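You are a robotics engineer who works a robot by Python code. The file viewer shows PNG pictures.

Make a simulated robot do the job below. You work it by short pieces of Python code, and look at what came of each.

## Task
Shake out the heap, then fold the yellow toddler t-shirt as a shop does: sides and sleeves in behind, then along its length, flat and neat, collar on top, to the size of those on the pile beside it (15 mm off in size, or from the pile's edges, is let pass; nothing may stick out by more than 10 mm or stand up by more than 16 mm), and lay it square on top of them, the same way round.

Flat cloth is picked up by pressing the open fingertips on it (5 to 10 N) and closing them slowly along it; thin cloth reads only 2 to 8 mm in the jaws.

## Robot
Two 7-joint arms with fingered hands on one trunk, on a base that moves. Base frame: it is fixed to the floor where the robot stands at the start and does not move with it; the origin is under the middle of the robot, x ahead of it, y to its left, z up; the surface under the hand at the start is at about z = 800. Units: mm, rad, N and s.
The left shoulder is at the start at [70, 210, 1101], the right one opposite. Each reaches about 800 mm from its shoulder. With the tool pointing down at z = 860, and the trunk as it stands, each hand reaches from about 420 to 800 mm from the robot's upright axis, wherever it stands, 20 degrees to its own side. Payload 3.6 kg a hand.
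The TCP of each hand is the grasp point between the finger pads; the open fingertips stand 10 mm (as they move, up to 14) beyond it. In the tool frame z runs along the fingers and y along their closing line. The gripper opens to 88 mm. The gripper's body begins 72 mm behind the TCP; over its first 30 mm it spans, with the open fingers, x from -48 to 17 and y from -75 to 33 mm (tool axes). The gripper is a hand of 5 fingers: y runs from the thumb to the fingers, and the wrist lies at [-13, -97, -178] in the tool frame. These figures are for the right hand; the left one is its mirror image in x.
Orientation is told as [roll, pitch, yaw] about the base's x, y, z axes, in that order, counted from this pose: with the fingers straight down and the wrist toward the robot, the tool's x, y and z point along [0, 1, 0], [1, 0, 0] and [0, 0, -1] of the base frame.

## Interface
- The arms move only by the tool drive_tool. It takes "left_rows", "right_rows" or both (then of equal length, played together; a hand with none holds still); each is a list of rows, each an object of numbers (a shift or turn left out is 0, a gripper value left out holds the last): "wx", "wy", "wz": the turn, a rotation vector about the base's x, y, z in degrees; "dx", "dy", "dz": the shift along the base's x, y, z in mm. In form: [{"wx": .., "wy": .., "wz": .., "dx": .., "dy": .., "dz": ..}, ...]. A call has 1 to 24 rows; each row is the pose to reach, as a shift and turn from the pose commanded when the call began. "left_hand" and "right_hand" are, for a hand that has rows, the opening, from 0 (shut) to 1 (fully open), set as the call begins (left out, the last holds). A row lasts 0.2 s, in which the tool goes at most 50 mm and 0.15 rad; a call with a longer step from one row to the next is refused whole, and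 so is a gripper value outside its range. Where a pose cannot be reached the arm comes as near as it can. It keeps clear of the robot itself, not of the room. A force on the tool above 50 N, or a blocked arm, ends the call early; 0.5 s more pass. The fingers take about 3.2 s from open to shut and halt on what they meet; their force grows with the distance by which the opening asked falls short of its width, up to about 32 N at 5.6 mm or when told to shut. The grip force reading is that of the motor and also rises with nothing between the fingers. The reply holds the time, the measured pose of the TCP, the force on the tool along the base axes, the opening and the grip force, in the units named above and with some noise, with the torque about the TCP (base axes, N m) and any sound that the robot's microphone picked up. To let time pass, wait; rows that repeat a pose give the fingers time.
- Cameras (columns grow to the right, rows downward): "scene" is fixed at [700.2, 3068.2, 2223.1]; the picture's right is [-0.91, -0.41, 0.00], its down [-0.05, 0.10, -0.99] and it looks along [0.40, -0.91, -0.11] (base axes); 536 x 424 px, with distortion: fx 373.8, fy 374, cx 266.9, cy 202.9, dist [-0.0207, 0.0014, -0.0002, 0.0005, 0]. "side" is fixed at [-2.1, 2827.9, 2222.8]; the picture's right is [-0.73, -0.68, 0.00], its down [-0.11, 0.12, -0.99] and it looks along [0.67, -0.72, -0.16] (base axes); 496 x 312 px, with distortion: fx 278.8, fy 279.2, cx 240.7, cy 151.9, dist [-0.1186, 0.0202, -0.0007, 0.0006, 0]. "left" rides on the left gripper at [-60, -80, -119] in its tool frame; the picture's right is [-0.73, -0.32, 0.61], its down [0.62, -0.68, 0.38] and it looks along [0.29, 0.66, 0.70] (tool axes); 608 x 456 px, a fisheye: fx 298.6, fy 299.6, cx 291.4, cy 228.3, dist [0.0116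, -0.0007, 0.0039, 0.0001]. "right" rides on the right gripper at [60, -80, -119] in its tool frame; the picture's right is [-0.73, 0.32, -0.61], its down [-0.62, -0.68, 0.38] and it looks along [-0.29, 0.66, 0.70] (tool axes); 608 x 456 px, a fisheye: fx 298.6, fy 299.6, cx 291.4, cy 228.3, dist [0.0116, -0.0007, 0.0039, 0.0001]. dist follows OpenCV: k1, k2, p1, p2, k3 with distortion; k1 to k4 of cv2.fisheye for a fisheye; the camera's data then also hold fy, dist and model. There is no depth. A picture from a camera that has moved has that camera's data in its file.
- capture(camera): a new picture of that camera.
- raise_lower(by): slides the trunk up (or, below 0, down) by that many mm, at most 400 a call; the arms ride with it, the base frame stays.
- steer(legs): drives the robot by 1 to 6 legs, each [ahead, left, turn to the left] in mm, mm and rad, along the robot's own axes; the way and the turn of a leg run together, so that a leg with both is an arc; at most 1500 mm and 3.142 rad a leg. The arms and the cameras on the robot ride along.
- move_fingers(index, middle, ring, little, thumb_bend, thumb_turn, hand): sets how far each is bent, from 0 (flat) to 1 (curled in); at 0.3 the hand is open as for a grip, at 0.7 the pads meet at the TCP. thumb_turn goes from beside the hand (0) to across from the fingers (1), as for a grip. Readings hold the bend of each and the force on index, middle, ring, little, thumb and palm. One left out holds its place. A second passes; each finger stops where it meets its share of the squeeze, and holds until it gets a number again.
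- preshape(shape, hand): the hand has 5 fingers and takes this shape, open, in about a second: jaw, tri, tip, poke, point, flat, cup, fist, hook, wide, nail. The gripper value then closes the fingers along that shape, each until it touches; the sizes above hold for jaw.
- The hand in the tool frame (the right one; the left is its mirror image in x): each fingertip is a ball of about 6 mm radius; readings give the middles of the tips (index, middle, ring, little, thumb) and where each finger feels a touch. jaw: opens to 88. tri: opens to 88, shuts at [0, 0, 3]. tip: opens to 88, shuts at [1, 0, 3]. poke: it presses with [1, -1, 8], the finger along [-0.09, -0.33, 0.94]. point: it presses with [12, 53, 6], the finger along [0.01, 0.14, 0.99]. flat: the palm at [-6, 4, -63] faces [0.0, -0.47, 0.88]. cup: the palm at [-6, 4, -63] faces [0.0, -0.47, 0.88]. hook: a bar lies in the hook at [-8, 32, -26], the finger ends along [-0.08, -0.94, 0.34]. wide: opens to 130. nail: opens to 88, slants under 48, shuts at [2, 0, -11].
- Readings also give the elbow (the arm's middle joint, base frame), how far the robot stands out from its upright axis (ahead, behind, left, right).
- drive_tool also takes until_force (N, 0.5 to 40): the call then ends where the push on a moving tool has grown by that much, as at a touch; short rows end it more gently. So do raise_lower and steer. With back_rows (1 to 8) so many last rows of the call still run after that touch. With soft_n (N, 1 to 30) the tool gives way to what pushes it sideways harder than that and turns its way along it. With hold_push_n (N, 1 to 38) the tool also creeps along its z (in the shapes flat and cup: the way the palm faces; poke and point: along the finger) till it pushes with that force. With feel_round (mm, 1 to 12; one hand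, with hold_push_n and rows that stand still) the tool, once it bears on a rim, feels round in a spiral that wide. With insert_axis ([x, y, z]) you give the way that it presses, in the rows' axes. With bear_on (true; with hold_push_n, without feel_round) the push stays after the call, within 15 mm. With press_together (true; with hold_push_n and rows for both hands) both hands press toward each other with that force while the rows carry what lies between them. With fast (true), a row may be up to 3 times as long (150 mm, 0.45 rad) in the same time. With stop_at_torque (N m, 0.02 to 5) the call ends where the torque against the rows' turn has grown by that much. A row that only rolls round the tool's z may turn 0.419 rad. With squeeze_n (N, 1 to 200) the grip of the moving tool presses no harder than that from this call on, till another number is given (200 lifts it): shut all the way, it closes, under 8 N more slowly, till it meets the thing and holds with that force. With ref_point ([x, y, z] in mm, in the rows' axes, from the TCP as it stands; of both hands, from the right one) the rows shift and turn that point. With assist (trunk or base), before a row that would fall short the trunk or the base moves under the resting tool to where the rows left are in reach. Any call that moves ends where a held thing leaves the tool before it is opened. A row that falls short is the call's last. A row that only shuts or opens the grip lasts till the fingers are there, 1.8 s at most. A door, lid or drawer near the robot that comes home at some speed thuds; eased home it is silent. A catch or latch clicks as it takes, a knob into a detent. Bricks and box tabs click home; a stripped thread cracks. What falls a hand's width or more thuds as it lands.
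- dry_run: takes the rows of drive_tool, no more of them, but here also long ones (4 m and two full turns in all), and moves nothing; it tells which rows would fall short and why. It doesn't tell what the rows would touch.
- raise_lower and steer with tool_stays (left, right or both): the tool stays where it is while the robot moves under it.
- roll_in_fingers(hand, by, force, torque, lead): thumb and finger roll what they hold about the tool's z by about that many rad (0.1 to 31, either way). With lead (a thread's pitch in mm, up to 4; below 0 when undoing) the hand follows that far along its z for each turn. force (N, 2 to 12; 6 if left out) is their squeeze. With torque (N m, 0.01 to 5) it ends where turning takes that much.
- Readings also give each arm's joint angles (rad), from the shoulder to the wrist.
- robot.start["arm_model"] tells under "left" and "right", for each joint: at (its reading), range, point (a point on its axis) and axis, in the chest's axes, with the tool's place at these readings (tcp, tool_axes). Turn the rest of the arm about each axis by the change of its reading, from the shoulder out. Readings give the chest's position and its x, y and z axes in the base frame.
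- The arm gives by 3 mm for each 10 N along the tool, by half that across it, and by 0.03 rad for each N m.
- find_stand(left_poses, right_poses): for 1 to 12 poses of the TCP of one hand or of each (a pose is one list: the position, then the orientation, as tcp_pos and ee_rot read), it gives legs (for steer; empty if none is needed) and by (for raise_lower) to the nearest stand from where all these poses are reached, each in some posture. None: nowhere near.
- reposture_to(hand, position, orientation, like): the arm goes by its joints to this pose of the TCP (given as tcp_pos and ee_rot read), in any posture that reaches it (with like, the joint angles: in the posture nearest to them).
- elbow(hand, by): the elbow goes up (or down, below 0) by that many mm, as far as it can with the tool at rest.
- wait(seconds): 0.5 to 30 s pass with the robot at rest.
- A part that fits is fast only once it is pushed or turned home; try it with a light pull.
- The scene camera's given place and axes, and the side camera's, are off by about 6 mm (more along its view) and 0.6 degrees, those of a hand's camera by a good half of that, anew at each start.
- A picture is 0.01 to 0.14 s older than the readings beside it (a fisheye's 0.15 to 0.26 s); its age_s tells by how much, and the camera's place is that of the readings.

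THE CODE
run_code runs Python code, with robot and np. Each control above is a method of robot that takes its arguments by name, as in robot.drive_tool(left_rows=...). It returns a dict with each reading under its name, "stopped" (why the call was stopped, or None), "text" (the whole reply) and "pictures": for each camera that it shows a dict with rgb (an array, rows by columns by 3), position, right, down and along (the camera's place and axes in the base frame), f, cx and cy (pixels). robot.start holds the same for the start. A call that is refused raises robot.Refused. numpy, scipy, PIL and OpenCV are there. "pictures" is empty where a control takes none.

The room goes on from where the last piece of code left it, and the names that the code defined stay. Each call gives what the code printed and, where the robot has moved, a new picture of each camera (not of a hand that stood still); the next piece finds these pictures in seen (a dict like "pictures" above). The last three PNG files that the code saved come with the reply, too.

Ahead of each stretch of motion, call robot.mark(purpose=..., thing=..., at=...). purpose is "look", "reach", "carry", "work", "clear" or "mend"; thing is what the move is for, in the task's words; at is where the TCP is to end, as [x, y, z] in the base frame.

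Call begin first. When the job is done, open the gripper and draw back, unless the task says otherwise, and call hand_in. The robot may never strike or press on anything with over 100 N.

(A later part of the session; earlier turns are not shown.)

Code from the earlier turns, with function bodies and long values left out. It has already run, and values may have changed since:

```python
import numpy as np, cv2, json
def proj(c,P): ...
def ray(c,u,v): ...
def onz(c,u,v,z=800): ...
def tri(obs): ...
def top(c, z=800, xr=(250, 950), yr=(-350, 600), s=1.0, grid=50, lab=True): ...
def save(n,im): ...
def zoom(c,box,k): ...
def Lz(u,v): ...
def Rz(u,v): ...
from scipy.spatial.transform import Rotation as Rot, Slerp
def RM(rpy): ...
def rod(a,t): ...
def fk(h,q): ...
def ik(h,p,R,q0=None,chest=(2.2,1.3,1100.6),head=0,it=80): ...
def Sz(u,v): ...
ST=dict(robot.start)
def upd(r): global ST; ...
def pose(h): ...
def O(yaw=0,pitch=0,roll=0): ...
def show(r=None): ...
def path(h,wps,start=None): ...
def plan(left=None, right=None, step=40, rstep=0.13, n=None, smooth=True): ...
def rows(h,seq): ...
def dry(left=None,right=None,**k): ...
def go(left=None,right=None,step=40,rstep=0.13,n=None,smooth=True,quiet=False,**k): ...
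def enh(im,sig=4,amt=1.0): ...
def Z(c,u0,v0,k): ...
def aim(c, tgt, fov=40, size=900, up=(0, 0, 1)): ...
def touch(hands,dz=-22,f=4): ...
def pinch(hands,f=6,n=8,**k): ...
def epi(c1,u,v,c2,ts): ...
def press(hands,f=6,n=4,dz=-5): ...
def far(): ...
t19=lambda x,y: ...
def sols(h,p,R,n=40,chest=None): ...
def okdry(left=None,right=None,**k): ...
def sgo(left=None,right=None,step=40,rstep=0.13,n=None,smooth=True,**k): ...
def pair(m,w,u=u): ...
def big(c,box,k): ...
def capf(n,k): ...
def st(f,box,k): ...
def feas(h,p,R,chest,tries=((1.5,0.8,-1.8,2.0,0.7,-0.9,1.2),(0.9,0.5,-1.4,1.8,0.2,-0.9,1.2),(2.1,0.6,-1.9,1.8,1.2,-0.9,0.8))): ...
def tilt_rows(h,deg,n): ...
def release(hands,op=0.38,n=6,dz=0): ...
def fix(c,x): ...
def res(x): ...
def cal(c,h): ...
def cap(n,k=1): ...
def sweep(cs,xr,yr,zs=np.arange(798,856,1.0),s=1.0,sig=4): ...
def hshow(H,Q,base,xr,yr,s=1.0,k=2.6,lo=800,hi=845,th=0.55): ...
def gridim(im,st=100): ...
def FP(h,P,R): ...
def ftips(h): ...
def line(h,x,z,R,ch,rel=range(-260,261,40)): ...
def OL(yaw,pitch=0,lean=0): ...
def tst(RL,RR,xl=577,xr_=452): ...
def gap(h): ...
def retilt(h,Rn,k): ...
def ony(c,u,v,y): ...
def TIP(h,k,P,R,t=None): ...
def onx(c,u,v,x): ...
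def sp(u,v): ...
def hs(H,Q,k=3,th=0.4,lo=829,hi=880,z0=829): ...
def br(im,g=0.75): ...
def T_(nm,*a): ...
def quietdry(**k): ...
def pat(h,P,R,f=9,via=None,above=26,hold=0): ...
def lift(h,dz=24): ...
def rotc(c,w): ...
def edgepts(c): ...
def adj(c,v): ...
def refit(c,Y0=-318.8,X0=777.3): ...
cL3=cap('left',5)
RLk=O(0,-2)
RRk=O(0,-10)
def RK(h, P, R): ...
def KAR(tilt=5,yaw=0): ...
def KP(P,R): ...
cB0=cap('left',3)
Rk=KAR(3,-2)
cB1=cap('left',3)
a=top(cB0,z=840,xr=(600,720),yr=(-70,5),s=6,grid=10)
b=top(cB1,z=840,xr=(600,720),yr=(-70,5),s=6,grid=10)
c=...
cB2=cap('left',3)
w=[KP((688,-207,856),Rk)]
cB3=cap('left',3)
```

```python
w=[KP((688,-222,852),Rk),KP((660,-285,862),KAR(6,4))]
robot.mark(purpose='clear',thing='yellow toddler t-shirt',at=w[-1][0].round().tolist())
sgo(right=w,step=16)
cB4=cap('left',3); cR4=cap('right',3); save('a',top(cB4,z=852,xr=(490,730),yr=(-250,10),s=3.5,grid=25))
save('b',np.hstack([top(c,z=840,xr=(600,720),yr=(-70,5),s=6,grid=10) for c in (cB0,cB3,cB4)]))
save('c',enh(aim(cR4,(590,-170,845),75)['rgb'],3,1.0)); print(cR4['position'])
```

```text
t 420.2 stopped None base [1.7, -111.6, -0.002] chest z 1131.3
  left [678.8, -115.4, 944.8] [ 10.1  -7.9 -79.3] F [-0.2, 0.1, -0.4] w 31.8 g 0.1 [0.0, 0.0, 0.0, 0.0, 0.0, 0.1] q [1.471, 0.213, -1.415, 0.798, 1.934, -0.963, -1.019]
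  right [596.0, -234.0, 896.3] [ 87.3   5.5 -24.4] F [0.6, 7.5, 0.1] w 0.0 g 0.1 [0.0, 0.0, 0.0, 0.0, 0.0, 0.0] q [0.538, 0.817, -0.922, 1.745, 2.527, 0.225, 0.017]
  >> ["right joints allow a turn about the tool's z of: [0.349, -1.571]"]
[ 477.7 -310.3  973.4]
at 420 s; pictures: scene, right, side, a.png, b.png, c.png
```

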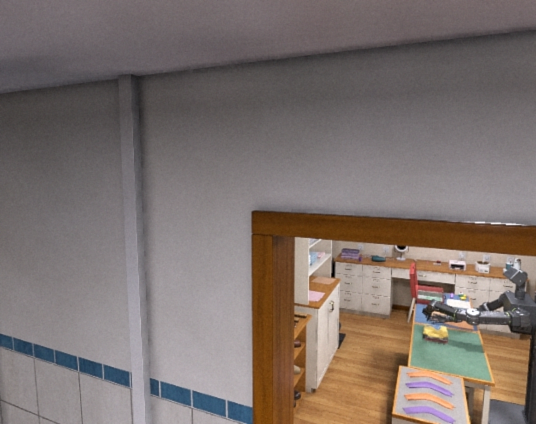

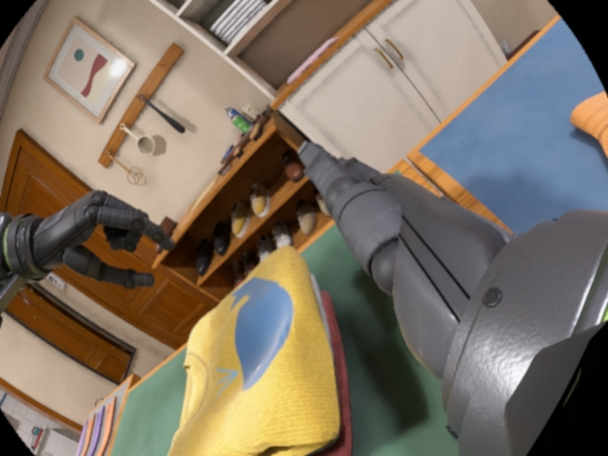

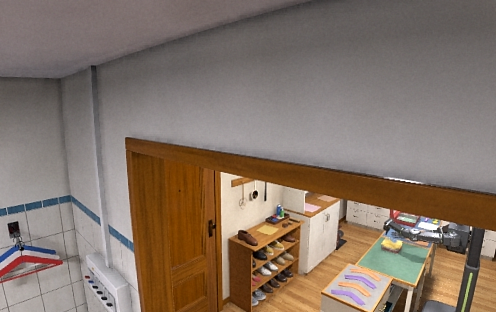

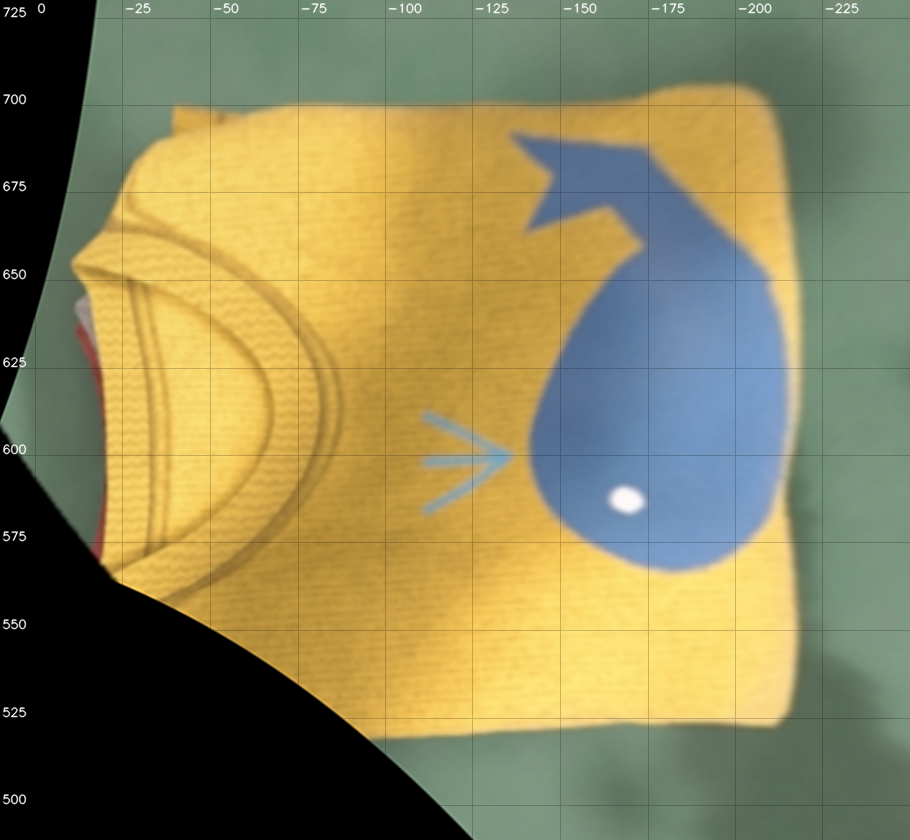

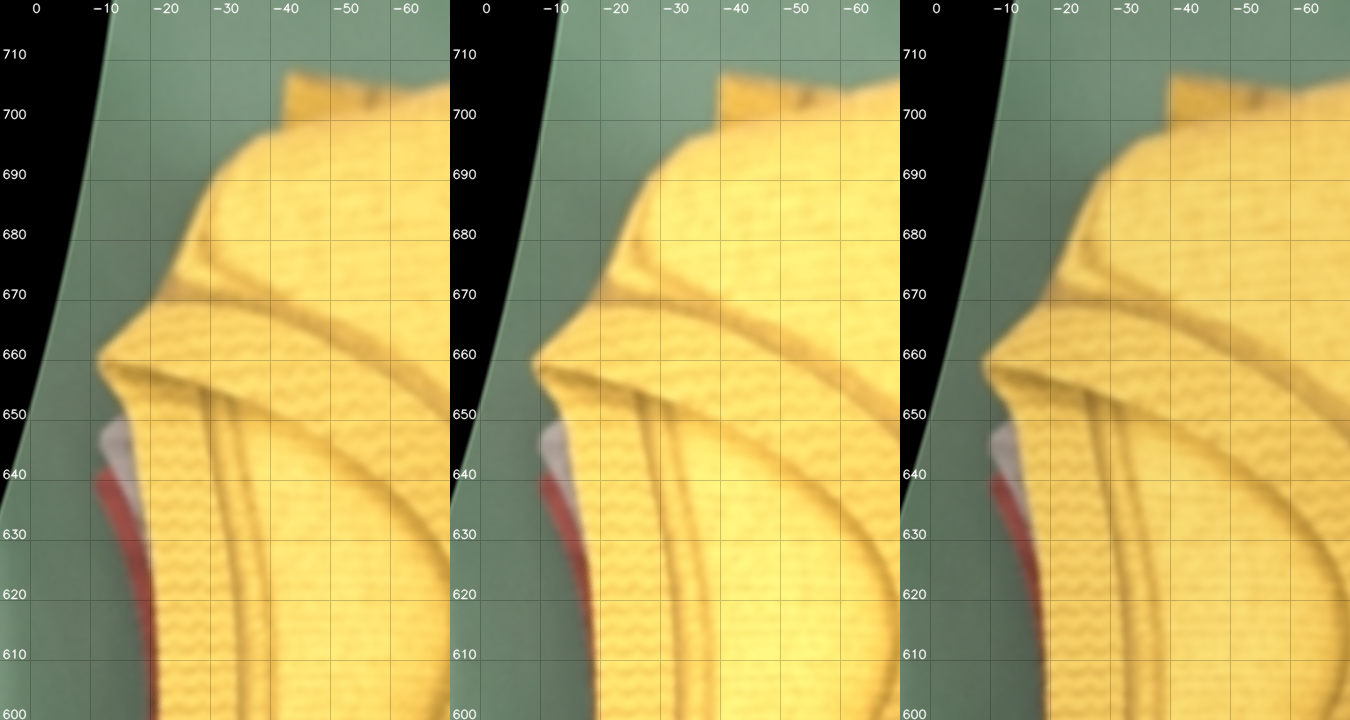

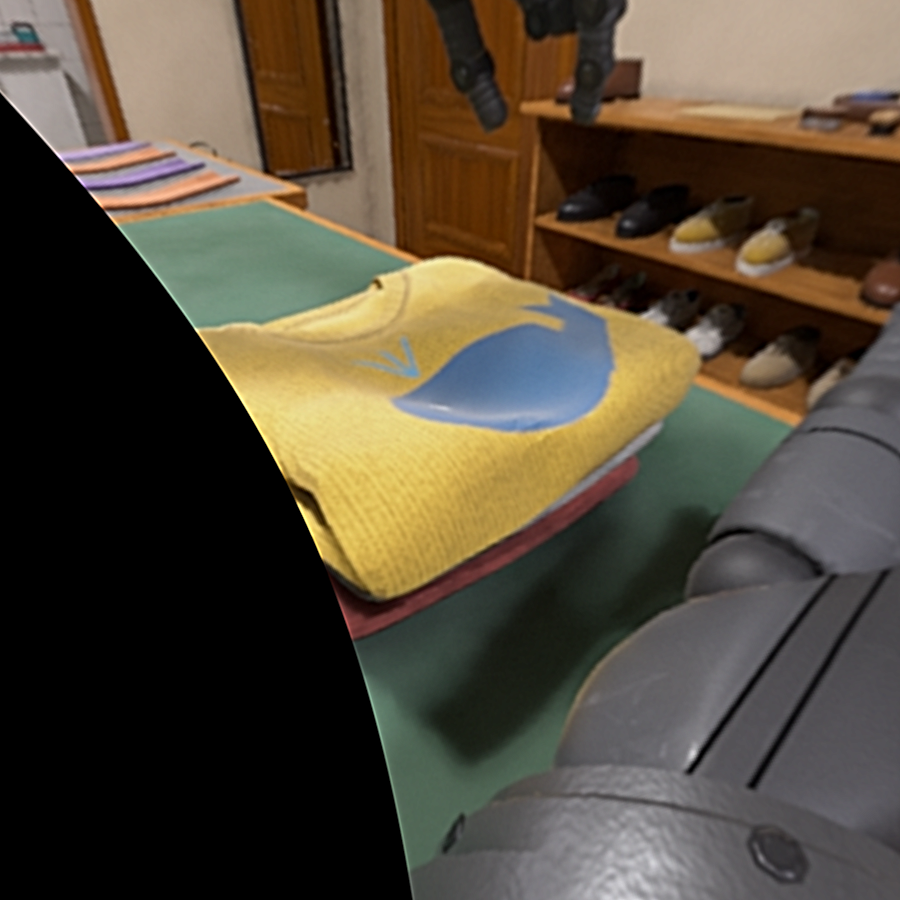

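```python
vR=aim(cR4,(610,-160,855),55); vL=aim(cB4,(615,-140,855),70,up=(1,0,0))
def bluemask(im):
    f=im.astype(float); return cv2.GaussianBlur((f[...,2]-f[...,0])/(f[...,2]+f[...,0]+1),(0,0),1.5)
def whale(v,seed):
    b=bluemask(v['rgb'])>-0.12; n,l=cv2.connectedComponents(b.astype(np.uint8)); u=proj(v,np.array(seed,float)).round().astype(int)
    m=(l==l[u[1],u[0]]).astype(np.uint8); cs_,_=cv2.findContours(m,cv2.RETR_EXTERNAL,cv2.CHAIN_APPROX_NONE); c=max(cs_,key=len); m=cv2.drawContours(m*0,[c],0,1,-1)
    return m,c[:,0]
def whale_z(vL,vR,step=25):
    mL,cL_=whale(vL,(620,-170,860)); mR,_=whale(vR,(620,-170,860))
    sd=cv2.distanceTransform(1-mR,cv2.DIST_L2,5)-cv2.distanceTransform(mR,cv2.DIST_L2,5); out=[]
    for u,v in cL_[::step]:
        zs=np.arange(842,885,0.5); Pp=np.array([onz(vL,u,v,z) for z in zs]); uv=proj(vR,Pp).round().astype(int).clip(0,899); d=sd[uv[:,1],uv[:,0]]
        k=np.where(np.sign(d[1:])!=np.sign(d[:-1]))[0]
        out.append([Pp[i].round().astype(int).tolist() for i in k])
    return out
for o in whale_z(vL,vR,40): print(o)
save('a',np.hstack([vL['rgb'],enh(vR['rgb'],3,1.0)]))
```

```text
[]
[]
[]
[]
[]
[]
[]
[]
[]
[]
[]
[]
[]
[]
[]
[[702, -99, 850], [701, -99, 851]]
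[[706, -116, 844], [701, -113, 851], [697, -110, 857]]
[[693, -121, 866]]
[[691, -134, 868]]
[[697, -155, 860], [693, -151, 866]]
[]
[]
[]
[]
[[650, -190, 880]]
[[639, -201, 870]]
[[626, -206, 866]]
[[617, -205, 864]]
[[632, -203, 864]]
[[646, -197, 866]]
[[661, -188, 862]]
[[675, -177, 859], [663, -159, 882]]
[[688, -167, 853], [675, -151, 876]]
[[677, -136, 875]]
[[685, -137, 856], [682, -134, 862], [679, -130, 868]]
[[668, -139, 864], [666, -135, 870], [665, -134, 872]]
[[660, -140, 867]]
[[661, -154, 868], [659, -150, 874], [657, -147, 878]]
[[647, -152, 874]]
[[633, -143, 870]]
[[621, -139, 866]]
[[608, -138, 859]]
[[597, -147, 844], [596, -140, 856]]
[[583, -147, 854], [583, -145, 858]]
[]
[[569, -167, 870], [569, -165, 872]]
[[574, -184, 870], [574, -175, 880]]
[[587, -196, 868]]
[[580, -197, 873]]
[[567, -193, 878]]
[]
[]
[]
[]
[]
[]
[]
[]
[]
[]
[]
[]
[]
[]
[]
[]
[]
[]
[]
[]
[]
[]
[]
[]
[]
[]
[]
[]
[]
[]
[]
[]
[]
[]
[]
[]
[]
[]
[]
[]
[]
[]
[]
[]
[]
[]
[]
[]
[]
[]
[[577, -218, 884]]
[[590, -221, 881]]
[[605, -220, 882]]
[]
[]
[]
[]
[]
[]
[]
[]
[]
[]
[]
[]
[]
[[740, -117, 842]]
[[738, -101, 845]]
[[737, -87, 846]]
[]
[]
[]
[]
[]
[]
[]
at 420 s; pictures: a.png
```

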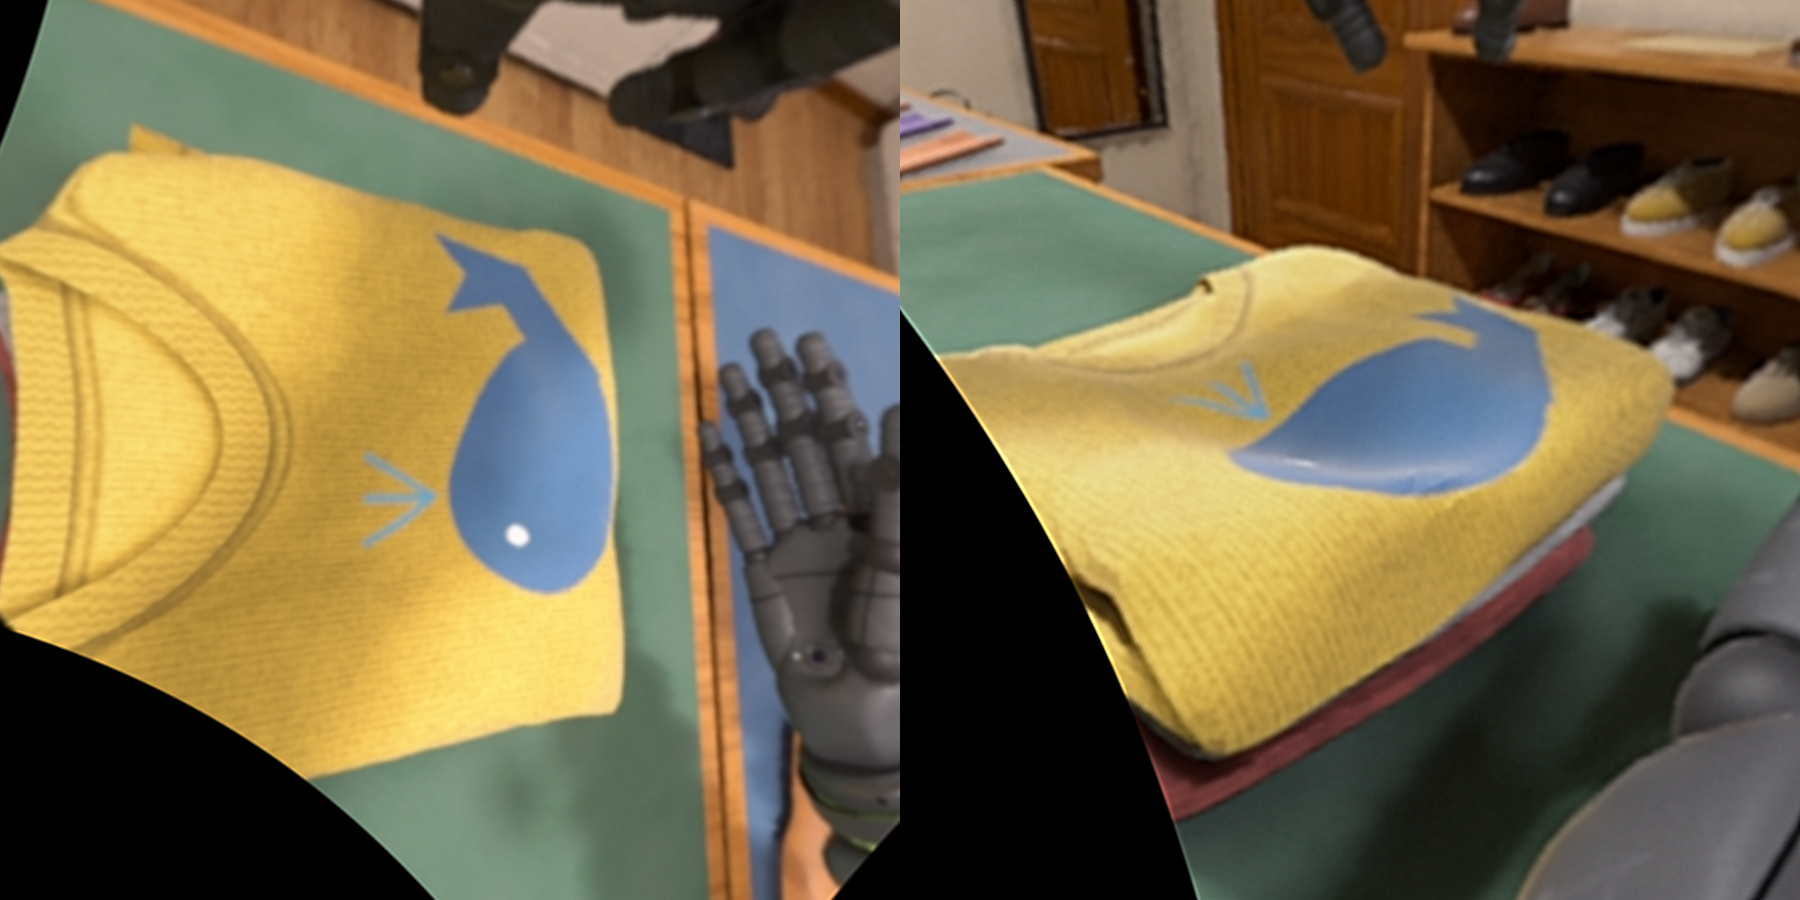

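```python
for nm,a,b in [('eye',(517,536),(402,463)),('spout',(434,496),(368,415)),('spoutfar',(366,455),(346,366)),('tail1',(436,234),(553,297)),('tail2',(448,312),(520,316)),('tailR',(526,270),(636,331)),('neck',(525,339),(574,346)),('notch',(600,375),(650,402))]:
    T_(nm,(vL,*a),(vR,*b))
def bluemask(im):
    f=im.astype(float); return cv2.GaussianBlur((f[...,2]-f[...,1])/(f[...,2]+f[...,1]+1),(0,0),1.5)*1.0-0.05
print([o for o in whale_z(vL,vR,40) if o])
```

```text
eye [ 588. -164.  861.] err 6.9
spout [ 601. -134.  858.] err 5.2
spoutfar [ 612. -108.  861.] err 3.9
tail1 [ 683. -127.  870.] err 3.7
tail2 [ 659. -133.  870.] err 8.8
tailR [ 679. -164.  870.] err 6.0
neck [ 654. -161.  872.] err 6.5
notch [ 646. -195.  870.] err 5.1
[[[688, -135, 858], [687, -134, 859], [682, -130, 867]], [[674, -142, 861], [670, -138, 868], [668, -136, 872]], [[660, -137, 866]], [[664, -152, 867], [661, -148, 873], [659, -145, 876]], [[650, -156, 874], [648, -152, 880], [647, -151, 881]], [[637, -145, 871]], [[624, -140, 867]], [[612, -138, 860]], [[600, -147, 842], [599, -139, 856]], [[586, -146, 852], [586, -143, 857]], [[571, -179, 871], [572, -173, 878]], [[584, -194, 870]], [[598, -201, 866]], [[613, -204, 864]], [[628, -203, 864]], [[642, -198, 865]], [[657, -189, 864]], [[671, -179, 860], [660, -160, 884]], [[684, -167, 859], [675, -155, 876]], [[676, -139, 876]]]
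at 420 s; pictures: none, as the robot has not moved
```

```python
R=O(2,-27,4); P=np.array([690,-170,851.])
w=[KP((672,-262,905),KAR(6,2)@np.eye(3)),FP('right',P+[0,-12,52],O(0,-24,14)),FP('right',P+[0,0,36],R)]
from scipy.spatial.transform import Slerp as _S
R0=pose('right')[1]; Rm=_S([0,1],Rot.from_matrix([R0,O(0,-24,14)]))(0.3).as_matrix()
w[0]=KP((672,-262,905),Rm)
pl=plan(None,w)
ft=np.array(ST['right_fingertips']+[[-13,-97,-178],[-45,0,-65],[60,-80,-119]])
for p_,R_ in pl['right']:
    q=p_+ft@R_.T; print(q[3].round(),q[4].round(),q[5].round(),q[6].round(),q[7].round())
print(quietdry(right=w+[FP('right',P+[0,0,-10],R)]))
```

```text
[ 641. -285.  862.] [ 630. -273.  943.] [ 439. -347.  923.] [ 569. -288.  871.] [ 484. -291.  985.]
[ 645. -280.  877.] [ 633. -258.  956.] [ 443. -336.  942.] [ 573. -282.  885.] [ 486. -272.  998.]
[ 649. -275.  889.] [ 635. -244.  965.] [ 446. -326.  958.] [ 577. -278.  896.] [ 488. -255. 1006.]
[ 652. -271.  898.] [ 636. -230.  969.] [ 449. -316.  970.] [ 580. -274.  904.] [ 489. -238. 1009.]
[ 655. -266.  904.] [ 637. -218.  969.] [ 451. -305.  978.] [ 583. -269.  910.] [ 490. -223. 1007.]
[ 657. -261.  908.] [ 638. -205.  966.] [ 453. -293.  983.] [ 585. -265.  913.] [ 490. -208. 1003.]
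[ 659. -256.  909.] [ 639. -193.  960.] [ 454. -281.  985.] [ 587. -259.  914.] [ 490. -193.  994.]
[ 661. -249.  909.] [ 639. -181.  951.] [ 455. -268.  985.] [ 589. -253.  913.] [ 490. -179.  983.]
[ 663. -241.  908.] [ 639. -168.  940.] [ 456. -253.  982.] [ 591. -246.  911.] [ 490. -164.  970.]
[ 665. -231.  905.] [ 640. -155.  928.] [ 457. -237.  977.] [ 593. -237.  908.] [ 489. -150.  955.]
[ 665. -221.  901.] [ 640. -143.  914.] [ 456. -218.  969.] [ 594. -226.  903.] [ 489. -135.  936.]
[ 664. -211.  892.] [ 641. -131.  894.] [ 453. -194.  950.] [ 592. -213.  891.] [ 490. -116.  909.]
False
at 420 s; pictures: scene, side
```

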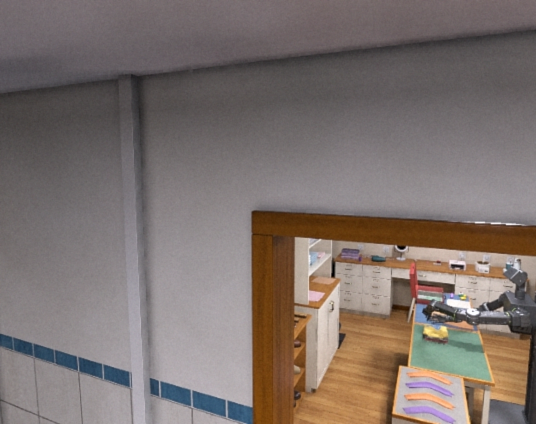

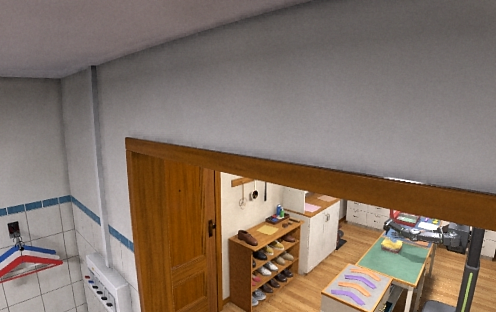

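```python
okdry(right=w+[FP('right',P+[0,0,-10],R)])
for yaw in (0,8,15,22,30):
    print(yaw,[quietdry(right=[w[0],FP('right',P+[0,-12,52],O(yaw,pit+3,14)),FP('right',P+[0,0,36],O(yaw,pit,4)),FP('right',P+[0,0,-10],O(yaw,pit,4))]) for pit in (-22,-25,-27,-30)])
```

```text
DRY: right hand would fall short: row 7, 8, 9, 10, 11, 12, 13 (row 7: joint 3, 5 at its end (1 is at the shoulder); short by 3.0 mm and 0.052 rad; another posture of the arm reaches the last pose; with assist the robot looks for a place from which the rows are in reach)
0 [False, False, False, False]
8 [False, False, False, False]
15 [False, False, False, False]
22 [False, True, True, True]
30 [True, True, True, True]
at 420 s; pictures: scene, side
```

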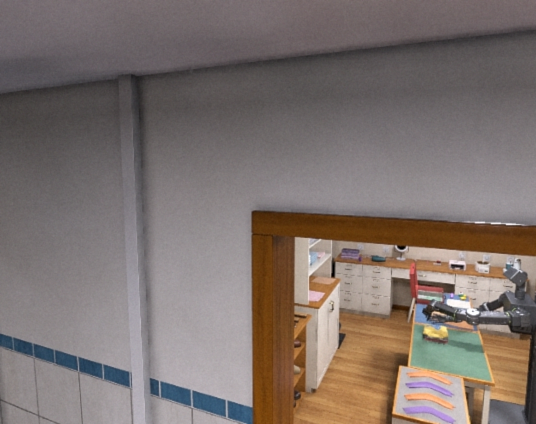

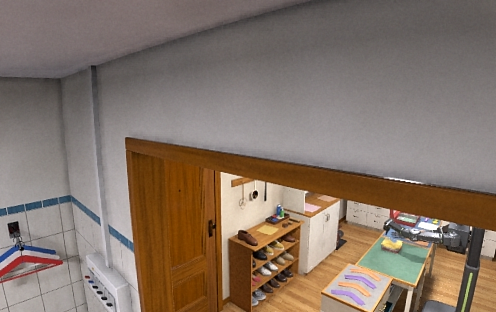

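```python
R=O(24,-27,3); P=np.array([692,-164,851.])
w=[w[0],FP('right',P+[0,-12,52],O(22,-24,14)),FP('right',P+[0,0,34],R)]
robot.mark(purpose='work',thing='yellow toddler t-shirt',at=FP('right',P,R)[0].round().tolist())
sgo(right=w)
print(ftips('right'))
c1=cap('left',2); save('a',top(c1,z=880,xr=(470,730),yr=(-270,10),s=3,grid=25))
r=go(right=[FP('right',P+[0,1,-12],R)],step=9,until_force=14)
print(ftips('right'),ST['right_moment'])
c1=cap('left',2); save('b',top(c1,z=855,xr=(470,730),yr=(-270,10),s=3,grid=25))
```

```text
t 423.4 stopped None base [1.7, -111.6, -0.004] chest z 1134.2
  left [679.1, -115.0, 944.8] [ 10.1  -8.  -79.3] F [-1.0, -0.5, -0.1] w 31.8 g 0.2 [0.0, 0.0, 0.0, 0.0, 0.1, 0.1] q [1.468, 0.215, -1.415, 0.801, 1.932, -0.958, -1.019]
  right [623.4, -184.3, 834.1] [  3.1 -26.8  24.2] F [0.0, 2.5, -0.5] w 0.0 g 0.0 [0.0, 0.0, 0.0, 0.0, 0.1, 0.1] q [1.726, 0.45, -2.436, 1.642, 2.852, 0.592, -0.737]
  >> ["right joints allow a turn about the tool's z of: [0.0, -0.524]"]
[[ 677. -150.  890.]
 [ 694. -164.  890.]
 [ 695. -184.  887.]
 [ 683. -211.  890.]
 [ 632. -145.  892.]]
t 426.0 stopped stopped in row 6 (right hand): the force on the tool changed by as much as was asked; the commanded pose now lies on the row's line, as far along as the tool got base [1.7, -111.6, -0.002] chest z 1132.1
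  left [678.5, -114.9, 945.0] [ 10.1  -8.  -79.3] F [0.1, -0.2, -0.4] w 31.8 g 0.0 [0.0, 0.0, 0.0, 0.0, 0.0, 0.0] q [1.47, 0.213, -1.415, 0.796, 1.934, -0.963, -1.021]
  right [624.2, -183.0, 798.8] [  3.3 -27.7  23.6] F [0.0, 3.0, 6.8] w 0.0 g 0.0 [0.0, 0.0, 0.1, 0.0, 0.0, 0.0] q [1.583, 0.463, -2.353, 1.56, 2.78, 0.602, -0.763]
  >> ["right joints allow a turn about the tool's z of: [0.0, -0.524]", "stopped in row 6 (right hand): the force on the tool changed by as much as was asked; the commanded pose now lies on the row's line, as far along as the tool got"]
[[ 677. -150.  856.]
 [ 694. -164.  854.]
 [ 695. -183.  853.]
 [ 683. -209.  851.]
 [ 633. -145.  858.]] [-0.07, -0.22, -0.19]
at 426 s; pictures: scene, right, side, a.png, b.png
```

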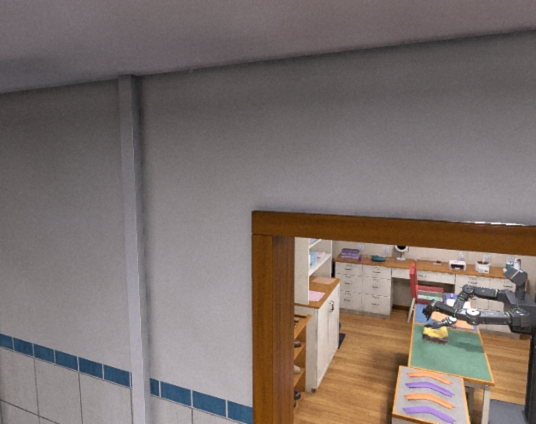

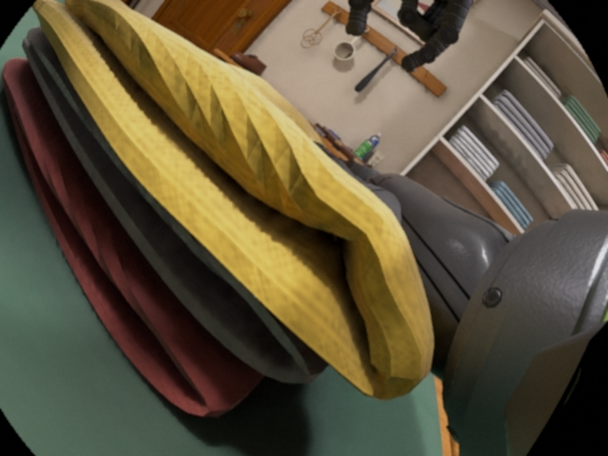

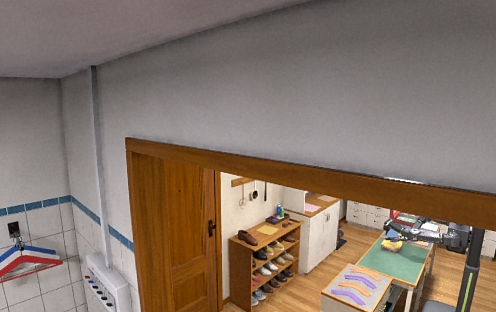

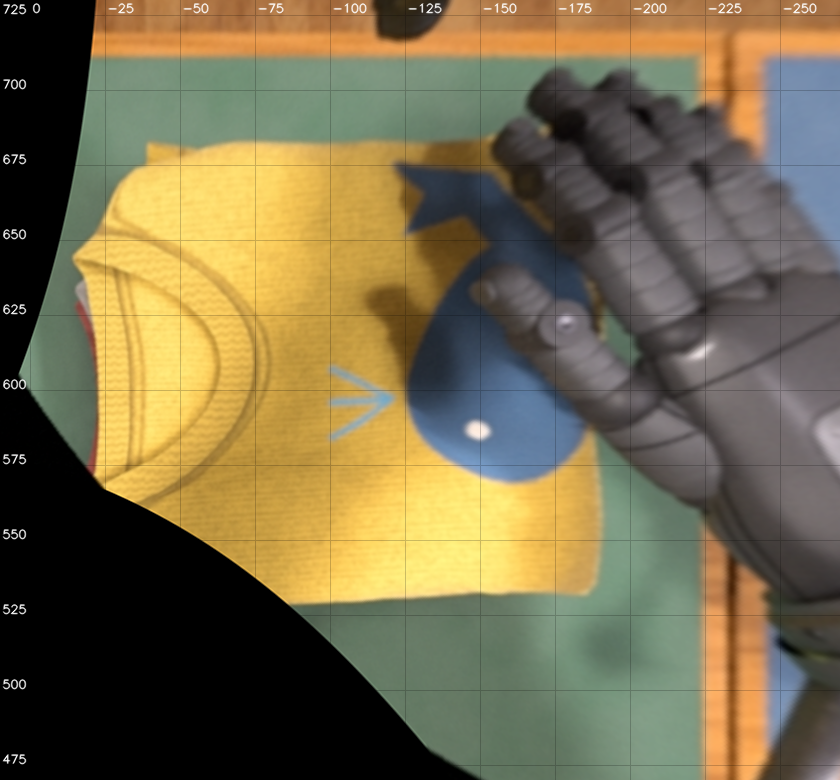

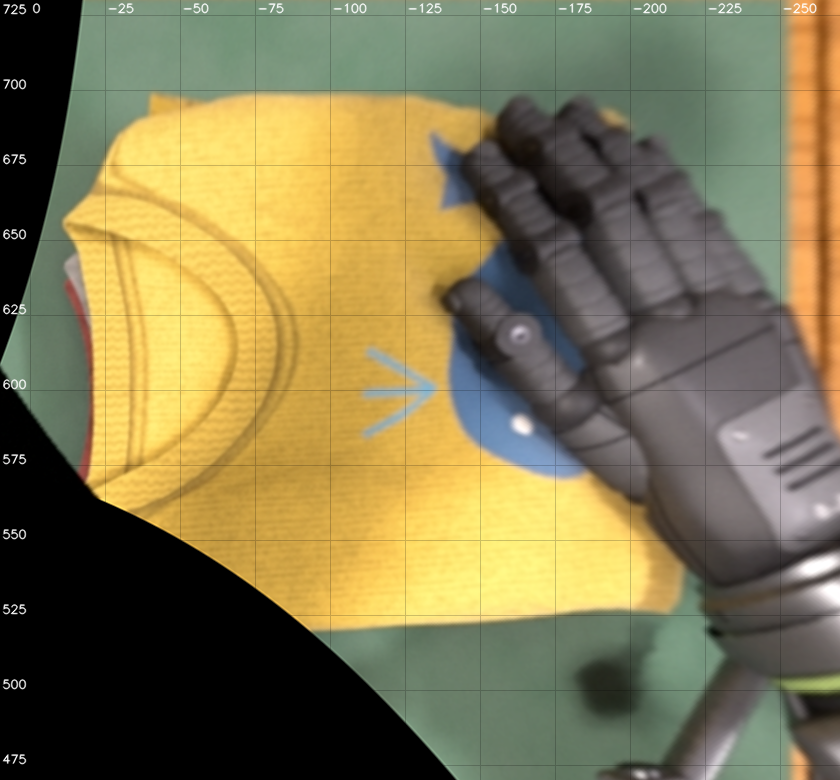

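```python
def sidev(c,x=527,yr=(-240,0),zr=(795,890),s=5):
    ys=np.arange(yr[1],yr[0],-1/s); zs=np.arange(zr[1],zr[0],-1/s); Z,Y=np.meshgrid(zs,ys,indexing='ij')
    uv=proj(c,np.stack([np.full_like(Z,x),Y,Z],-1)).astype(np.float32)
    im=cv2.remap(np.ascontiguousarray(c['rgb']),uv[...,0],uv[...,1],cv2.INTER_CUBIC); ov=im.copy()
    for z in range(int(np.ceil(zr[0]/10)*10),zr[1],10):
        r=int((zr[1]-z)*s); cv2.line(ov,(0,r),(im.shape[1],r),(255,255,255),1)
    for y in range(int(np.ceil(yr[0]/20)*20),yr[1],20):
        q=int((yr[1]-y)*s); cv2.line(ov,(q,0),(q,im.shape[0]),(255,255,255),1)
    im=cv2.addWeighted(im,0.75,ov,0.25,0)
    for z in range(int(np.ceil(zr[0]/10)*10),zr[1],10): cv2.putText(im,str(z),(2,int((zr[1]-z)*s)-2),0,0.4,(255,255,255),1,cv2.LINE_AA)
    for y in range(int(np.ceil(yr[0]/20)*20),yr[1],20): cv2.putText(im,str(y),(int((yr[1]-y)*s)+2,12),0,0.4,(255,255,255),1,cv2.LINE_AA)
    return im
cR5=cap('right',3); print(cR5['position'])
save('a',sidev(cR5,527))
```

```text
[ 480.9 -183.7  871.1]
at 426 s; pictures: a.png
```

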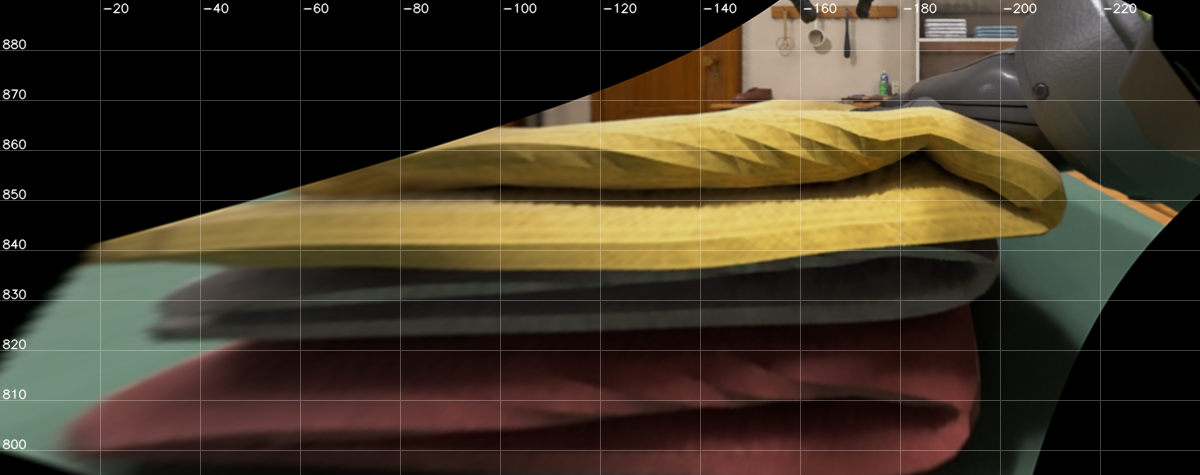

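```python
for yaw in (30,45,60,75):
    Rn=O(yaw,-24); Pn=np.array([552,-172,851.])
    print(yaw,quietdry(right=lift('right',36)+[FP('right',Pn+[0,0,36],Rn),FP('right',Pn+[0,0,-10],Rn)]))
```

```text
30 True
45 True
60 True
75 True
at 426 s; pictures: scene, side
```

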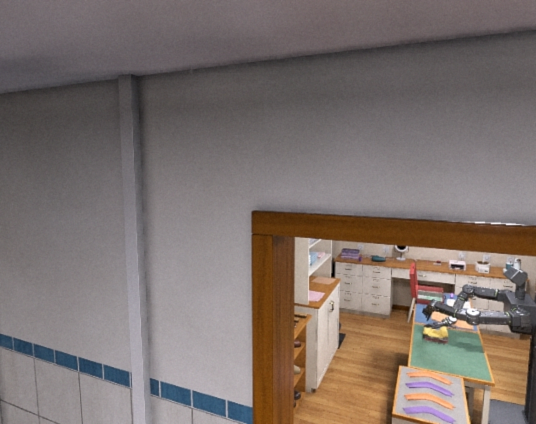

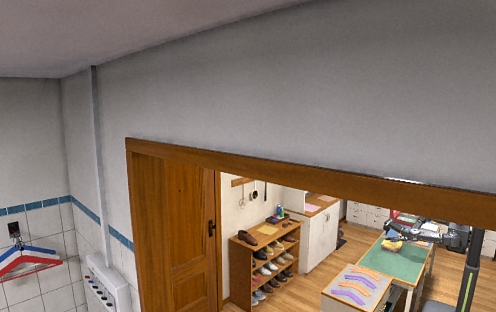

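```python
R=O(42,-26); P=np.array([566,-160,851.])
robot.mark(purpose='work',thing='yellow toddler t-shirt',at=FP('right',P,R)[0].round().tolist())
sgo(right=lift('right',34)+[FP('right',P+[-2,-5,34],R)],step=30,quiet=True)
c1=cap('left',2); save('a',top(c1,z=855,xr=(470,730),yr=(-270,10),s=3,grid=25))
r=go(right=[FP('right',P+[-2,-5,22],R),FP('right',P+[0,0,3],R),FP('right',P+[0,0,-12],R)],step=9,until_force=12)
print(ftips('right'),ST['right_moment'])
c1=cap('left',2); save('b',top(c1,z=855,xr=(470,730),yr=(-270,10),s=3,grid=25))
cR5=cap('right',3); print(cR5['position']); save('c',enh(aim(cR5,(570,-140,845),60)['rgb'],3,1.0))
```

```text
t 430.3 stopped None base [1.7, -111.6, -0.004] chest z 1132.9
  left [678.2, -115.4, 945.0] [ 10.1  -8.  -79.3] F [-0.5, -0.3, -0.5] w 31.8 g 0.1 [0.0, 0.0, 0.1, 0.1, 0.1, 0.0] q [1.468, 0.209, -1.414, 0.792, 1.934, -0.963, -1.025]
  right [507.4, -201.5, 794.1] [ -0.2 -27.6  42.1] F [-1.4, 1.4, 10.5] w 0.0 g 0.1 [0.0, 0.0, 0.0, 0.1, 0.0, 0.0] q [1.545, 0.766, -2.335, 1.922, 2.436, 0.541, -0.906]
  >> ["right joints allow a turn about the tool's z of: [0.349, -0.349]"]
[[ 547. -151.  854.]
 [ 567. -160.  854.]
 [ 572. -180.  857.]
 [ 570. -207.  853.]
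 [ 501. -161.  851.]] [0.18, -0.54, -0.15]
[ 367.9 -240.8  863.3]
at 430 s; pictures: scene, right, side, a.png, b.png, c.png
```

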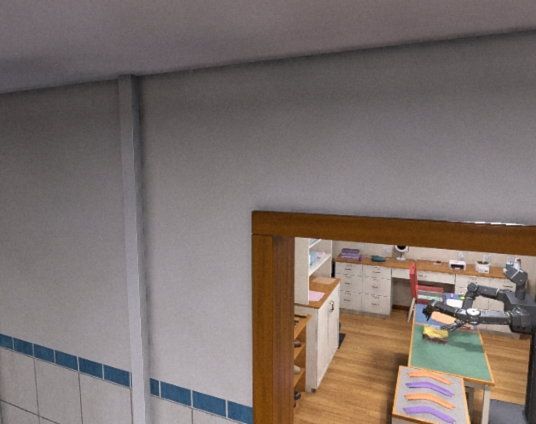

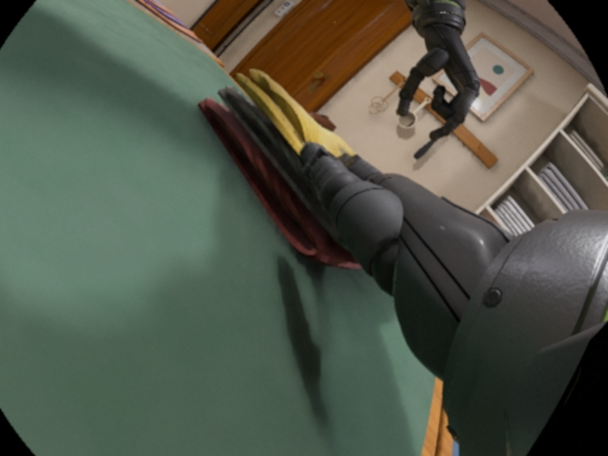

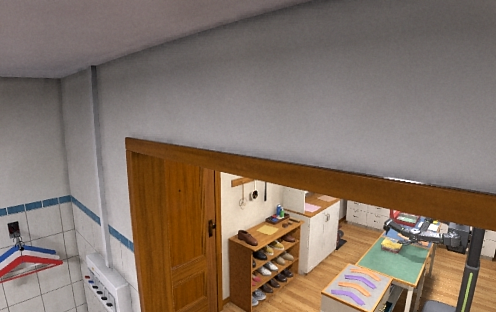

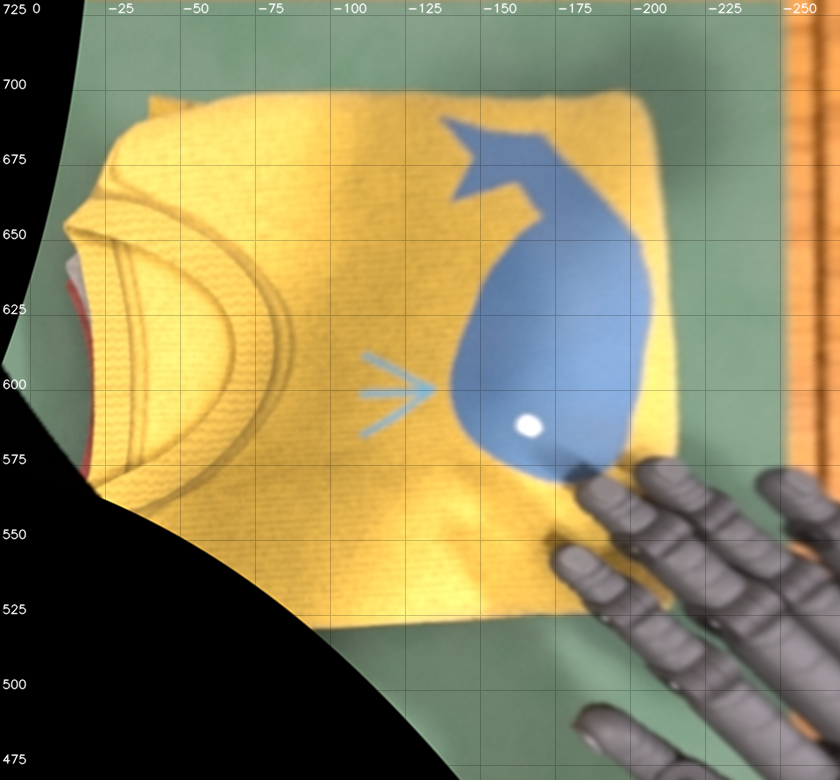

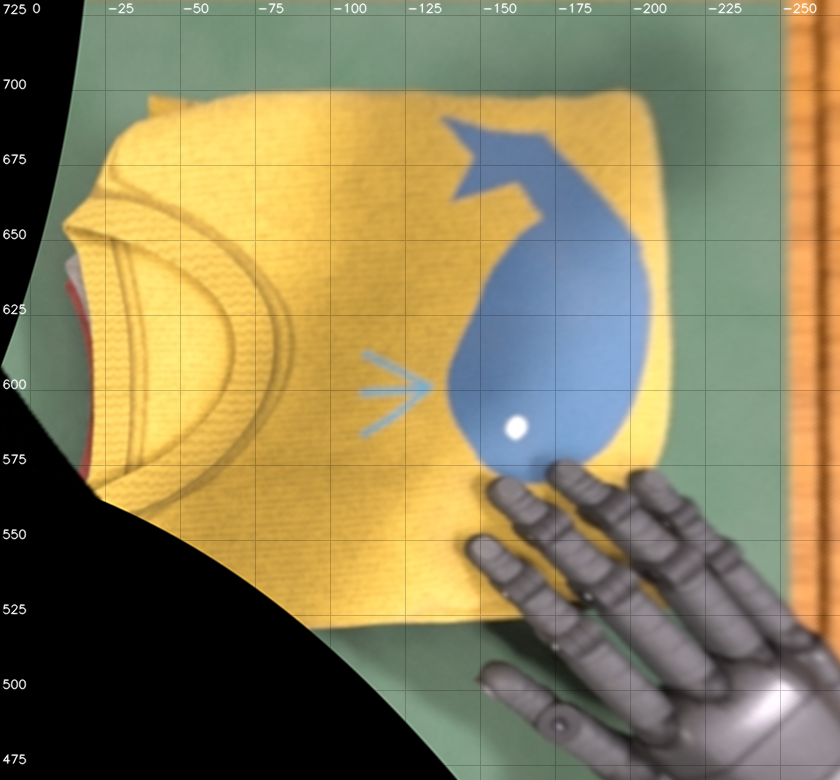

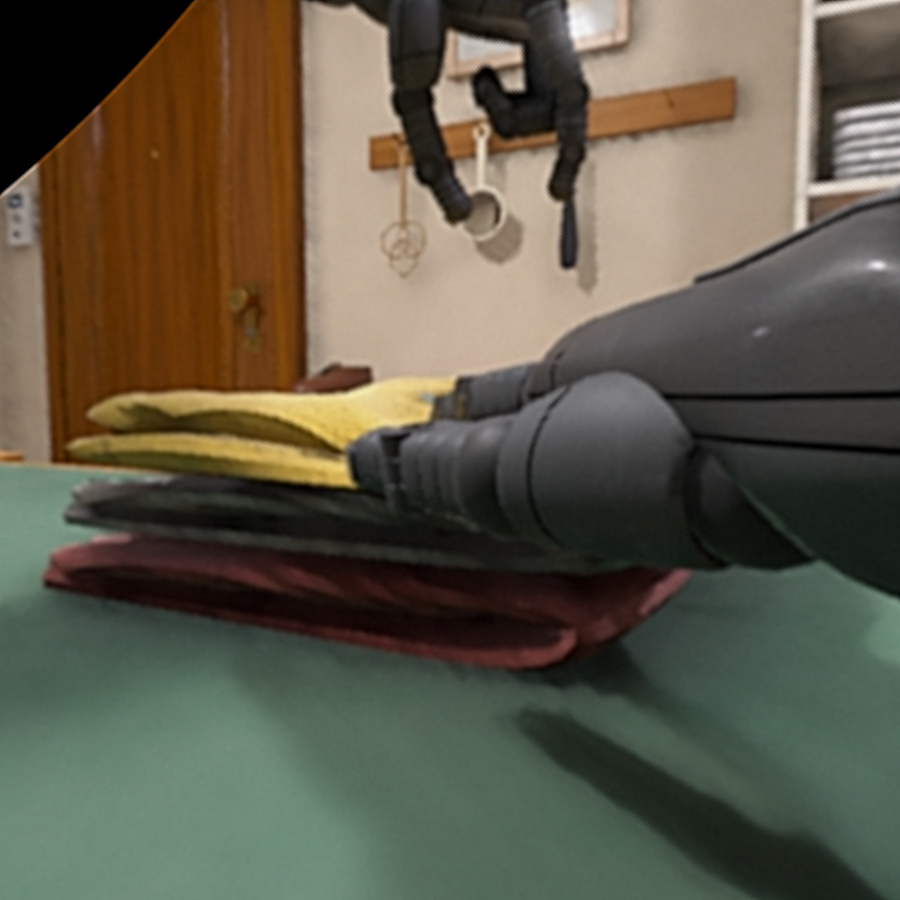

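```python
pl_,Rl=pose('left')
wl=[(pl_+[0,3,3],Rl),RK('left',(735,-80,945),O(-35,-4)),RK('left',(724,-64,905),RLk)]
wr=lift('right',36)+[RK('right',(500,-150,885),O(22,-16)),RK('right',(492,-68,880),RRk)]
print(quietdry(left=wl+[RK('left',(718,-64,838),RLk),RK('left',(700,-64,838),RLk)],right=wr+[RK('right',(502,-66,838),RRk),RK('right',(520,-66,838),RRk)]))
pl=plan(wl,wr)
for (p_,R_),(p2,R2) in zip(pl['right'],pl['left']):
    q=p_+np.array(ST['right_fingertips'])@R_.T; q2=p2+np.array(ST['left_fingertips'])@R2.T
    print(q[1].round(),q[:,2].min().round(),'|',q2[0].round(),q2[4].round())
```

```text
False
[ 568. -160.  891.] 888.0 | [ 683. -134.  947.] [674. -90. 944.]
[ 568. -161.  902.] 901.0 | [ 686. -127.  947.] [672. -83. 944.]
[ 562. -159.  910.] 910.0 | [ 691. -115.  947.] [671. -74. 943.]
[ 553. -156.  916.] 916.0 | [ 695. -102.  946.] [671. -63. 943.]
[ 544. -151.  919.] 919.0 | [700. -89. 945.] [671. -54. 943.]
[ 536. -145.  920.] 920.0 | [704. -78. 944.] [671. -47. 942.]
[ 532. -138.  919.] 919.0 | [707. -73. 942.] [670. -45. 942.]
[ 531. -132.  917.] 917.0 | [708. -70. 940.] [668. -48. 939.]
[ 531. -121.  915.] 915.0 | [707. -69. 933.] [665. -51. 934.]
[ 530. -106.  913.] 913.0 | [705. -68. 925.] [661. -56. 925.]
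[530. -88. 911.] 911.0 | [701. -70. 914.] [656. -63. 915.]
[529. -68. 910.] 910.0 | [696. -74. 903.] [651. -73. 904.]
at 430 s; pictures: scene, side
```

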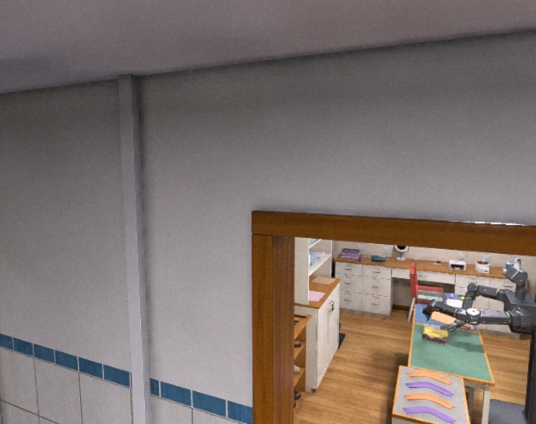

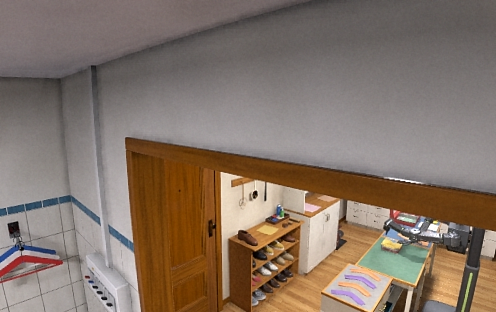

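```python
okdry(left=wl+[RK('left',(718,-64,838),RLk),RK('left',(700,-64,838),RLk)],right=wr+[RK('right',(502,-66,838),RRk),RK('right',(520,-66,838),RRk)])
for yaw in (0,5,10,15,20,30):
    res=[]
    for pit in (-20,-10,0):
        Rr=O(yaw,pit)
        res.append(quietdry(right=lift('right',36)+[RK('right',(500,-150,885),O((42+yaw)/2,(pit-26)/2)),RK('right',(492,-68,880),Rr),RK('right',(502,-66,838),Rr),RK('right',(520,-66,838),Rr)]))
    print(yaw,res)
```

```text
DRY: right hand would fall short: row 4, 5, 6, 7, 8, 9, 10, 11, 12, 13, 14 (row 4: joint 3, 5 at its end (1 is at the shoulder); short by 13.0 mm and 0.052 rad; another posture of the arm reaches the last pose; with assist the robot looks for a place from which the rows are in reach)
0 [False, False, False]
5 [False, False, False]
10 [False, False, False]
15 [False, False, False]
20 [False, False, False]
30 [False, False, False]
at 430 s; pictures: scene, side
```

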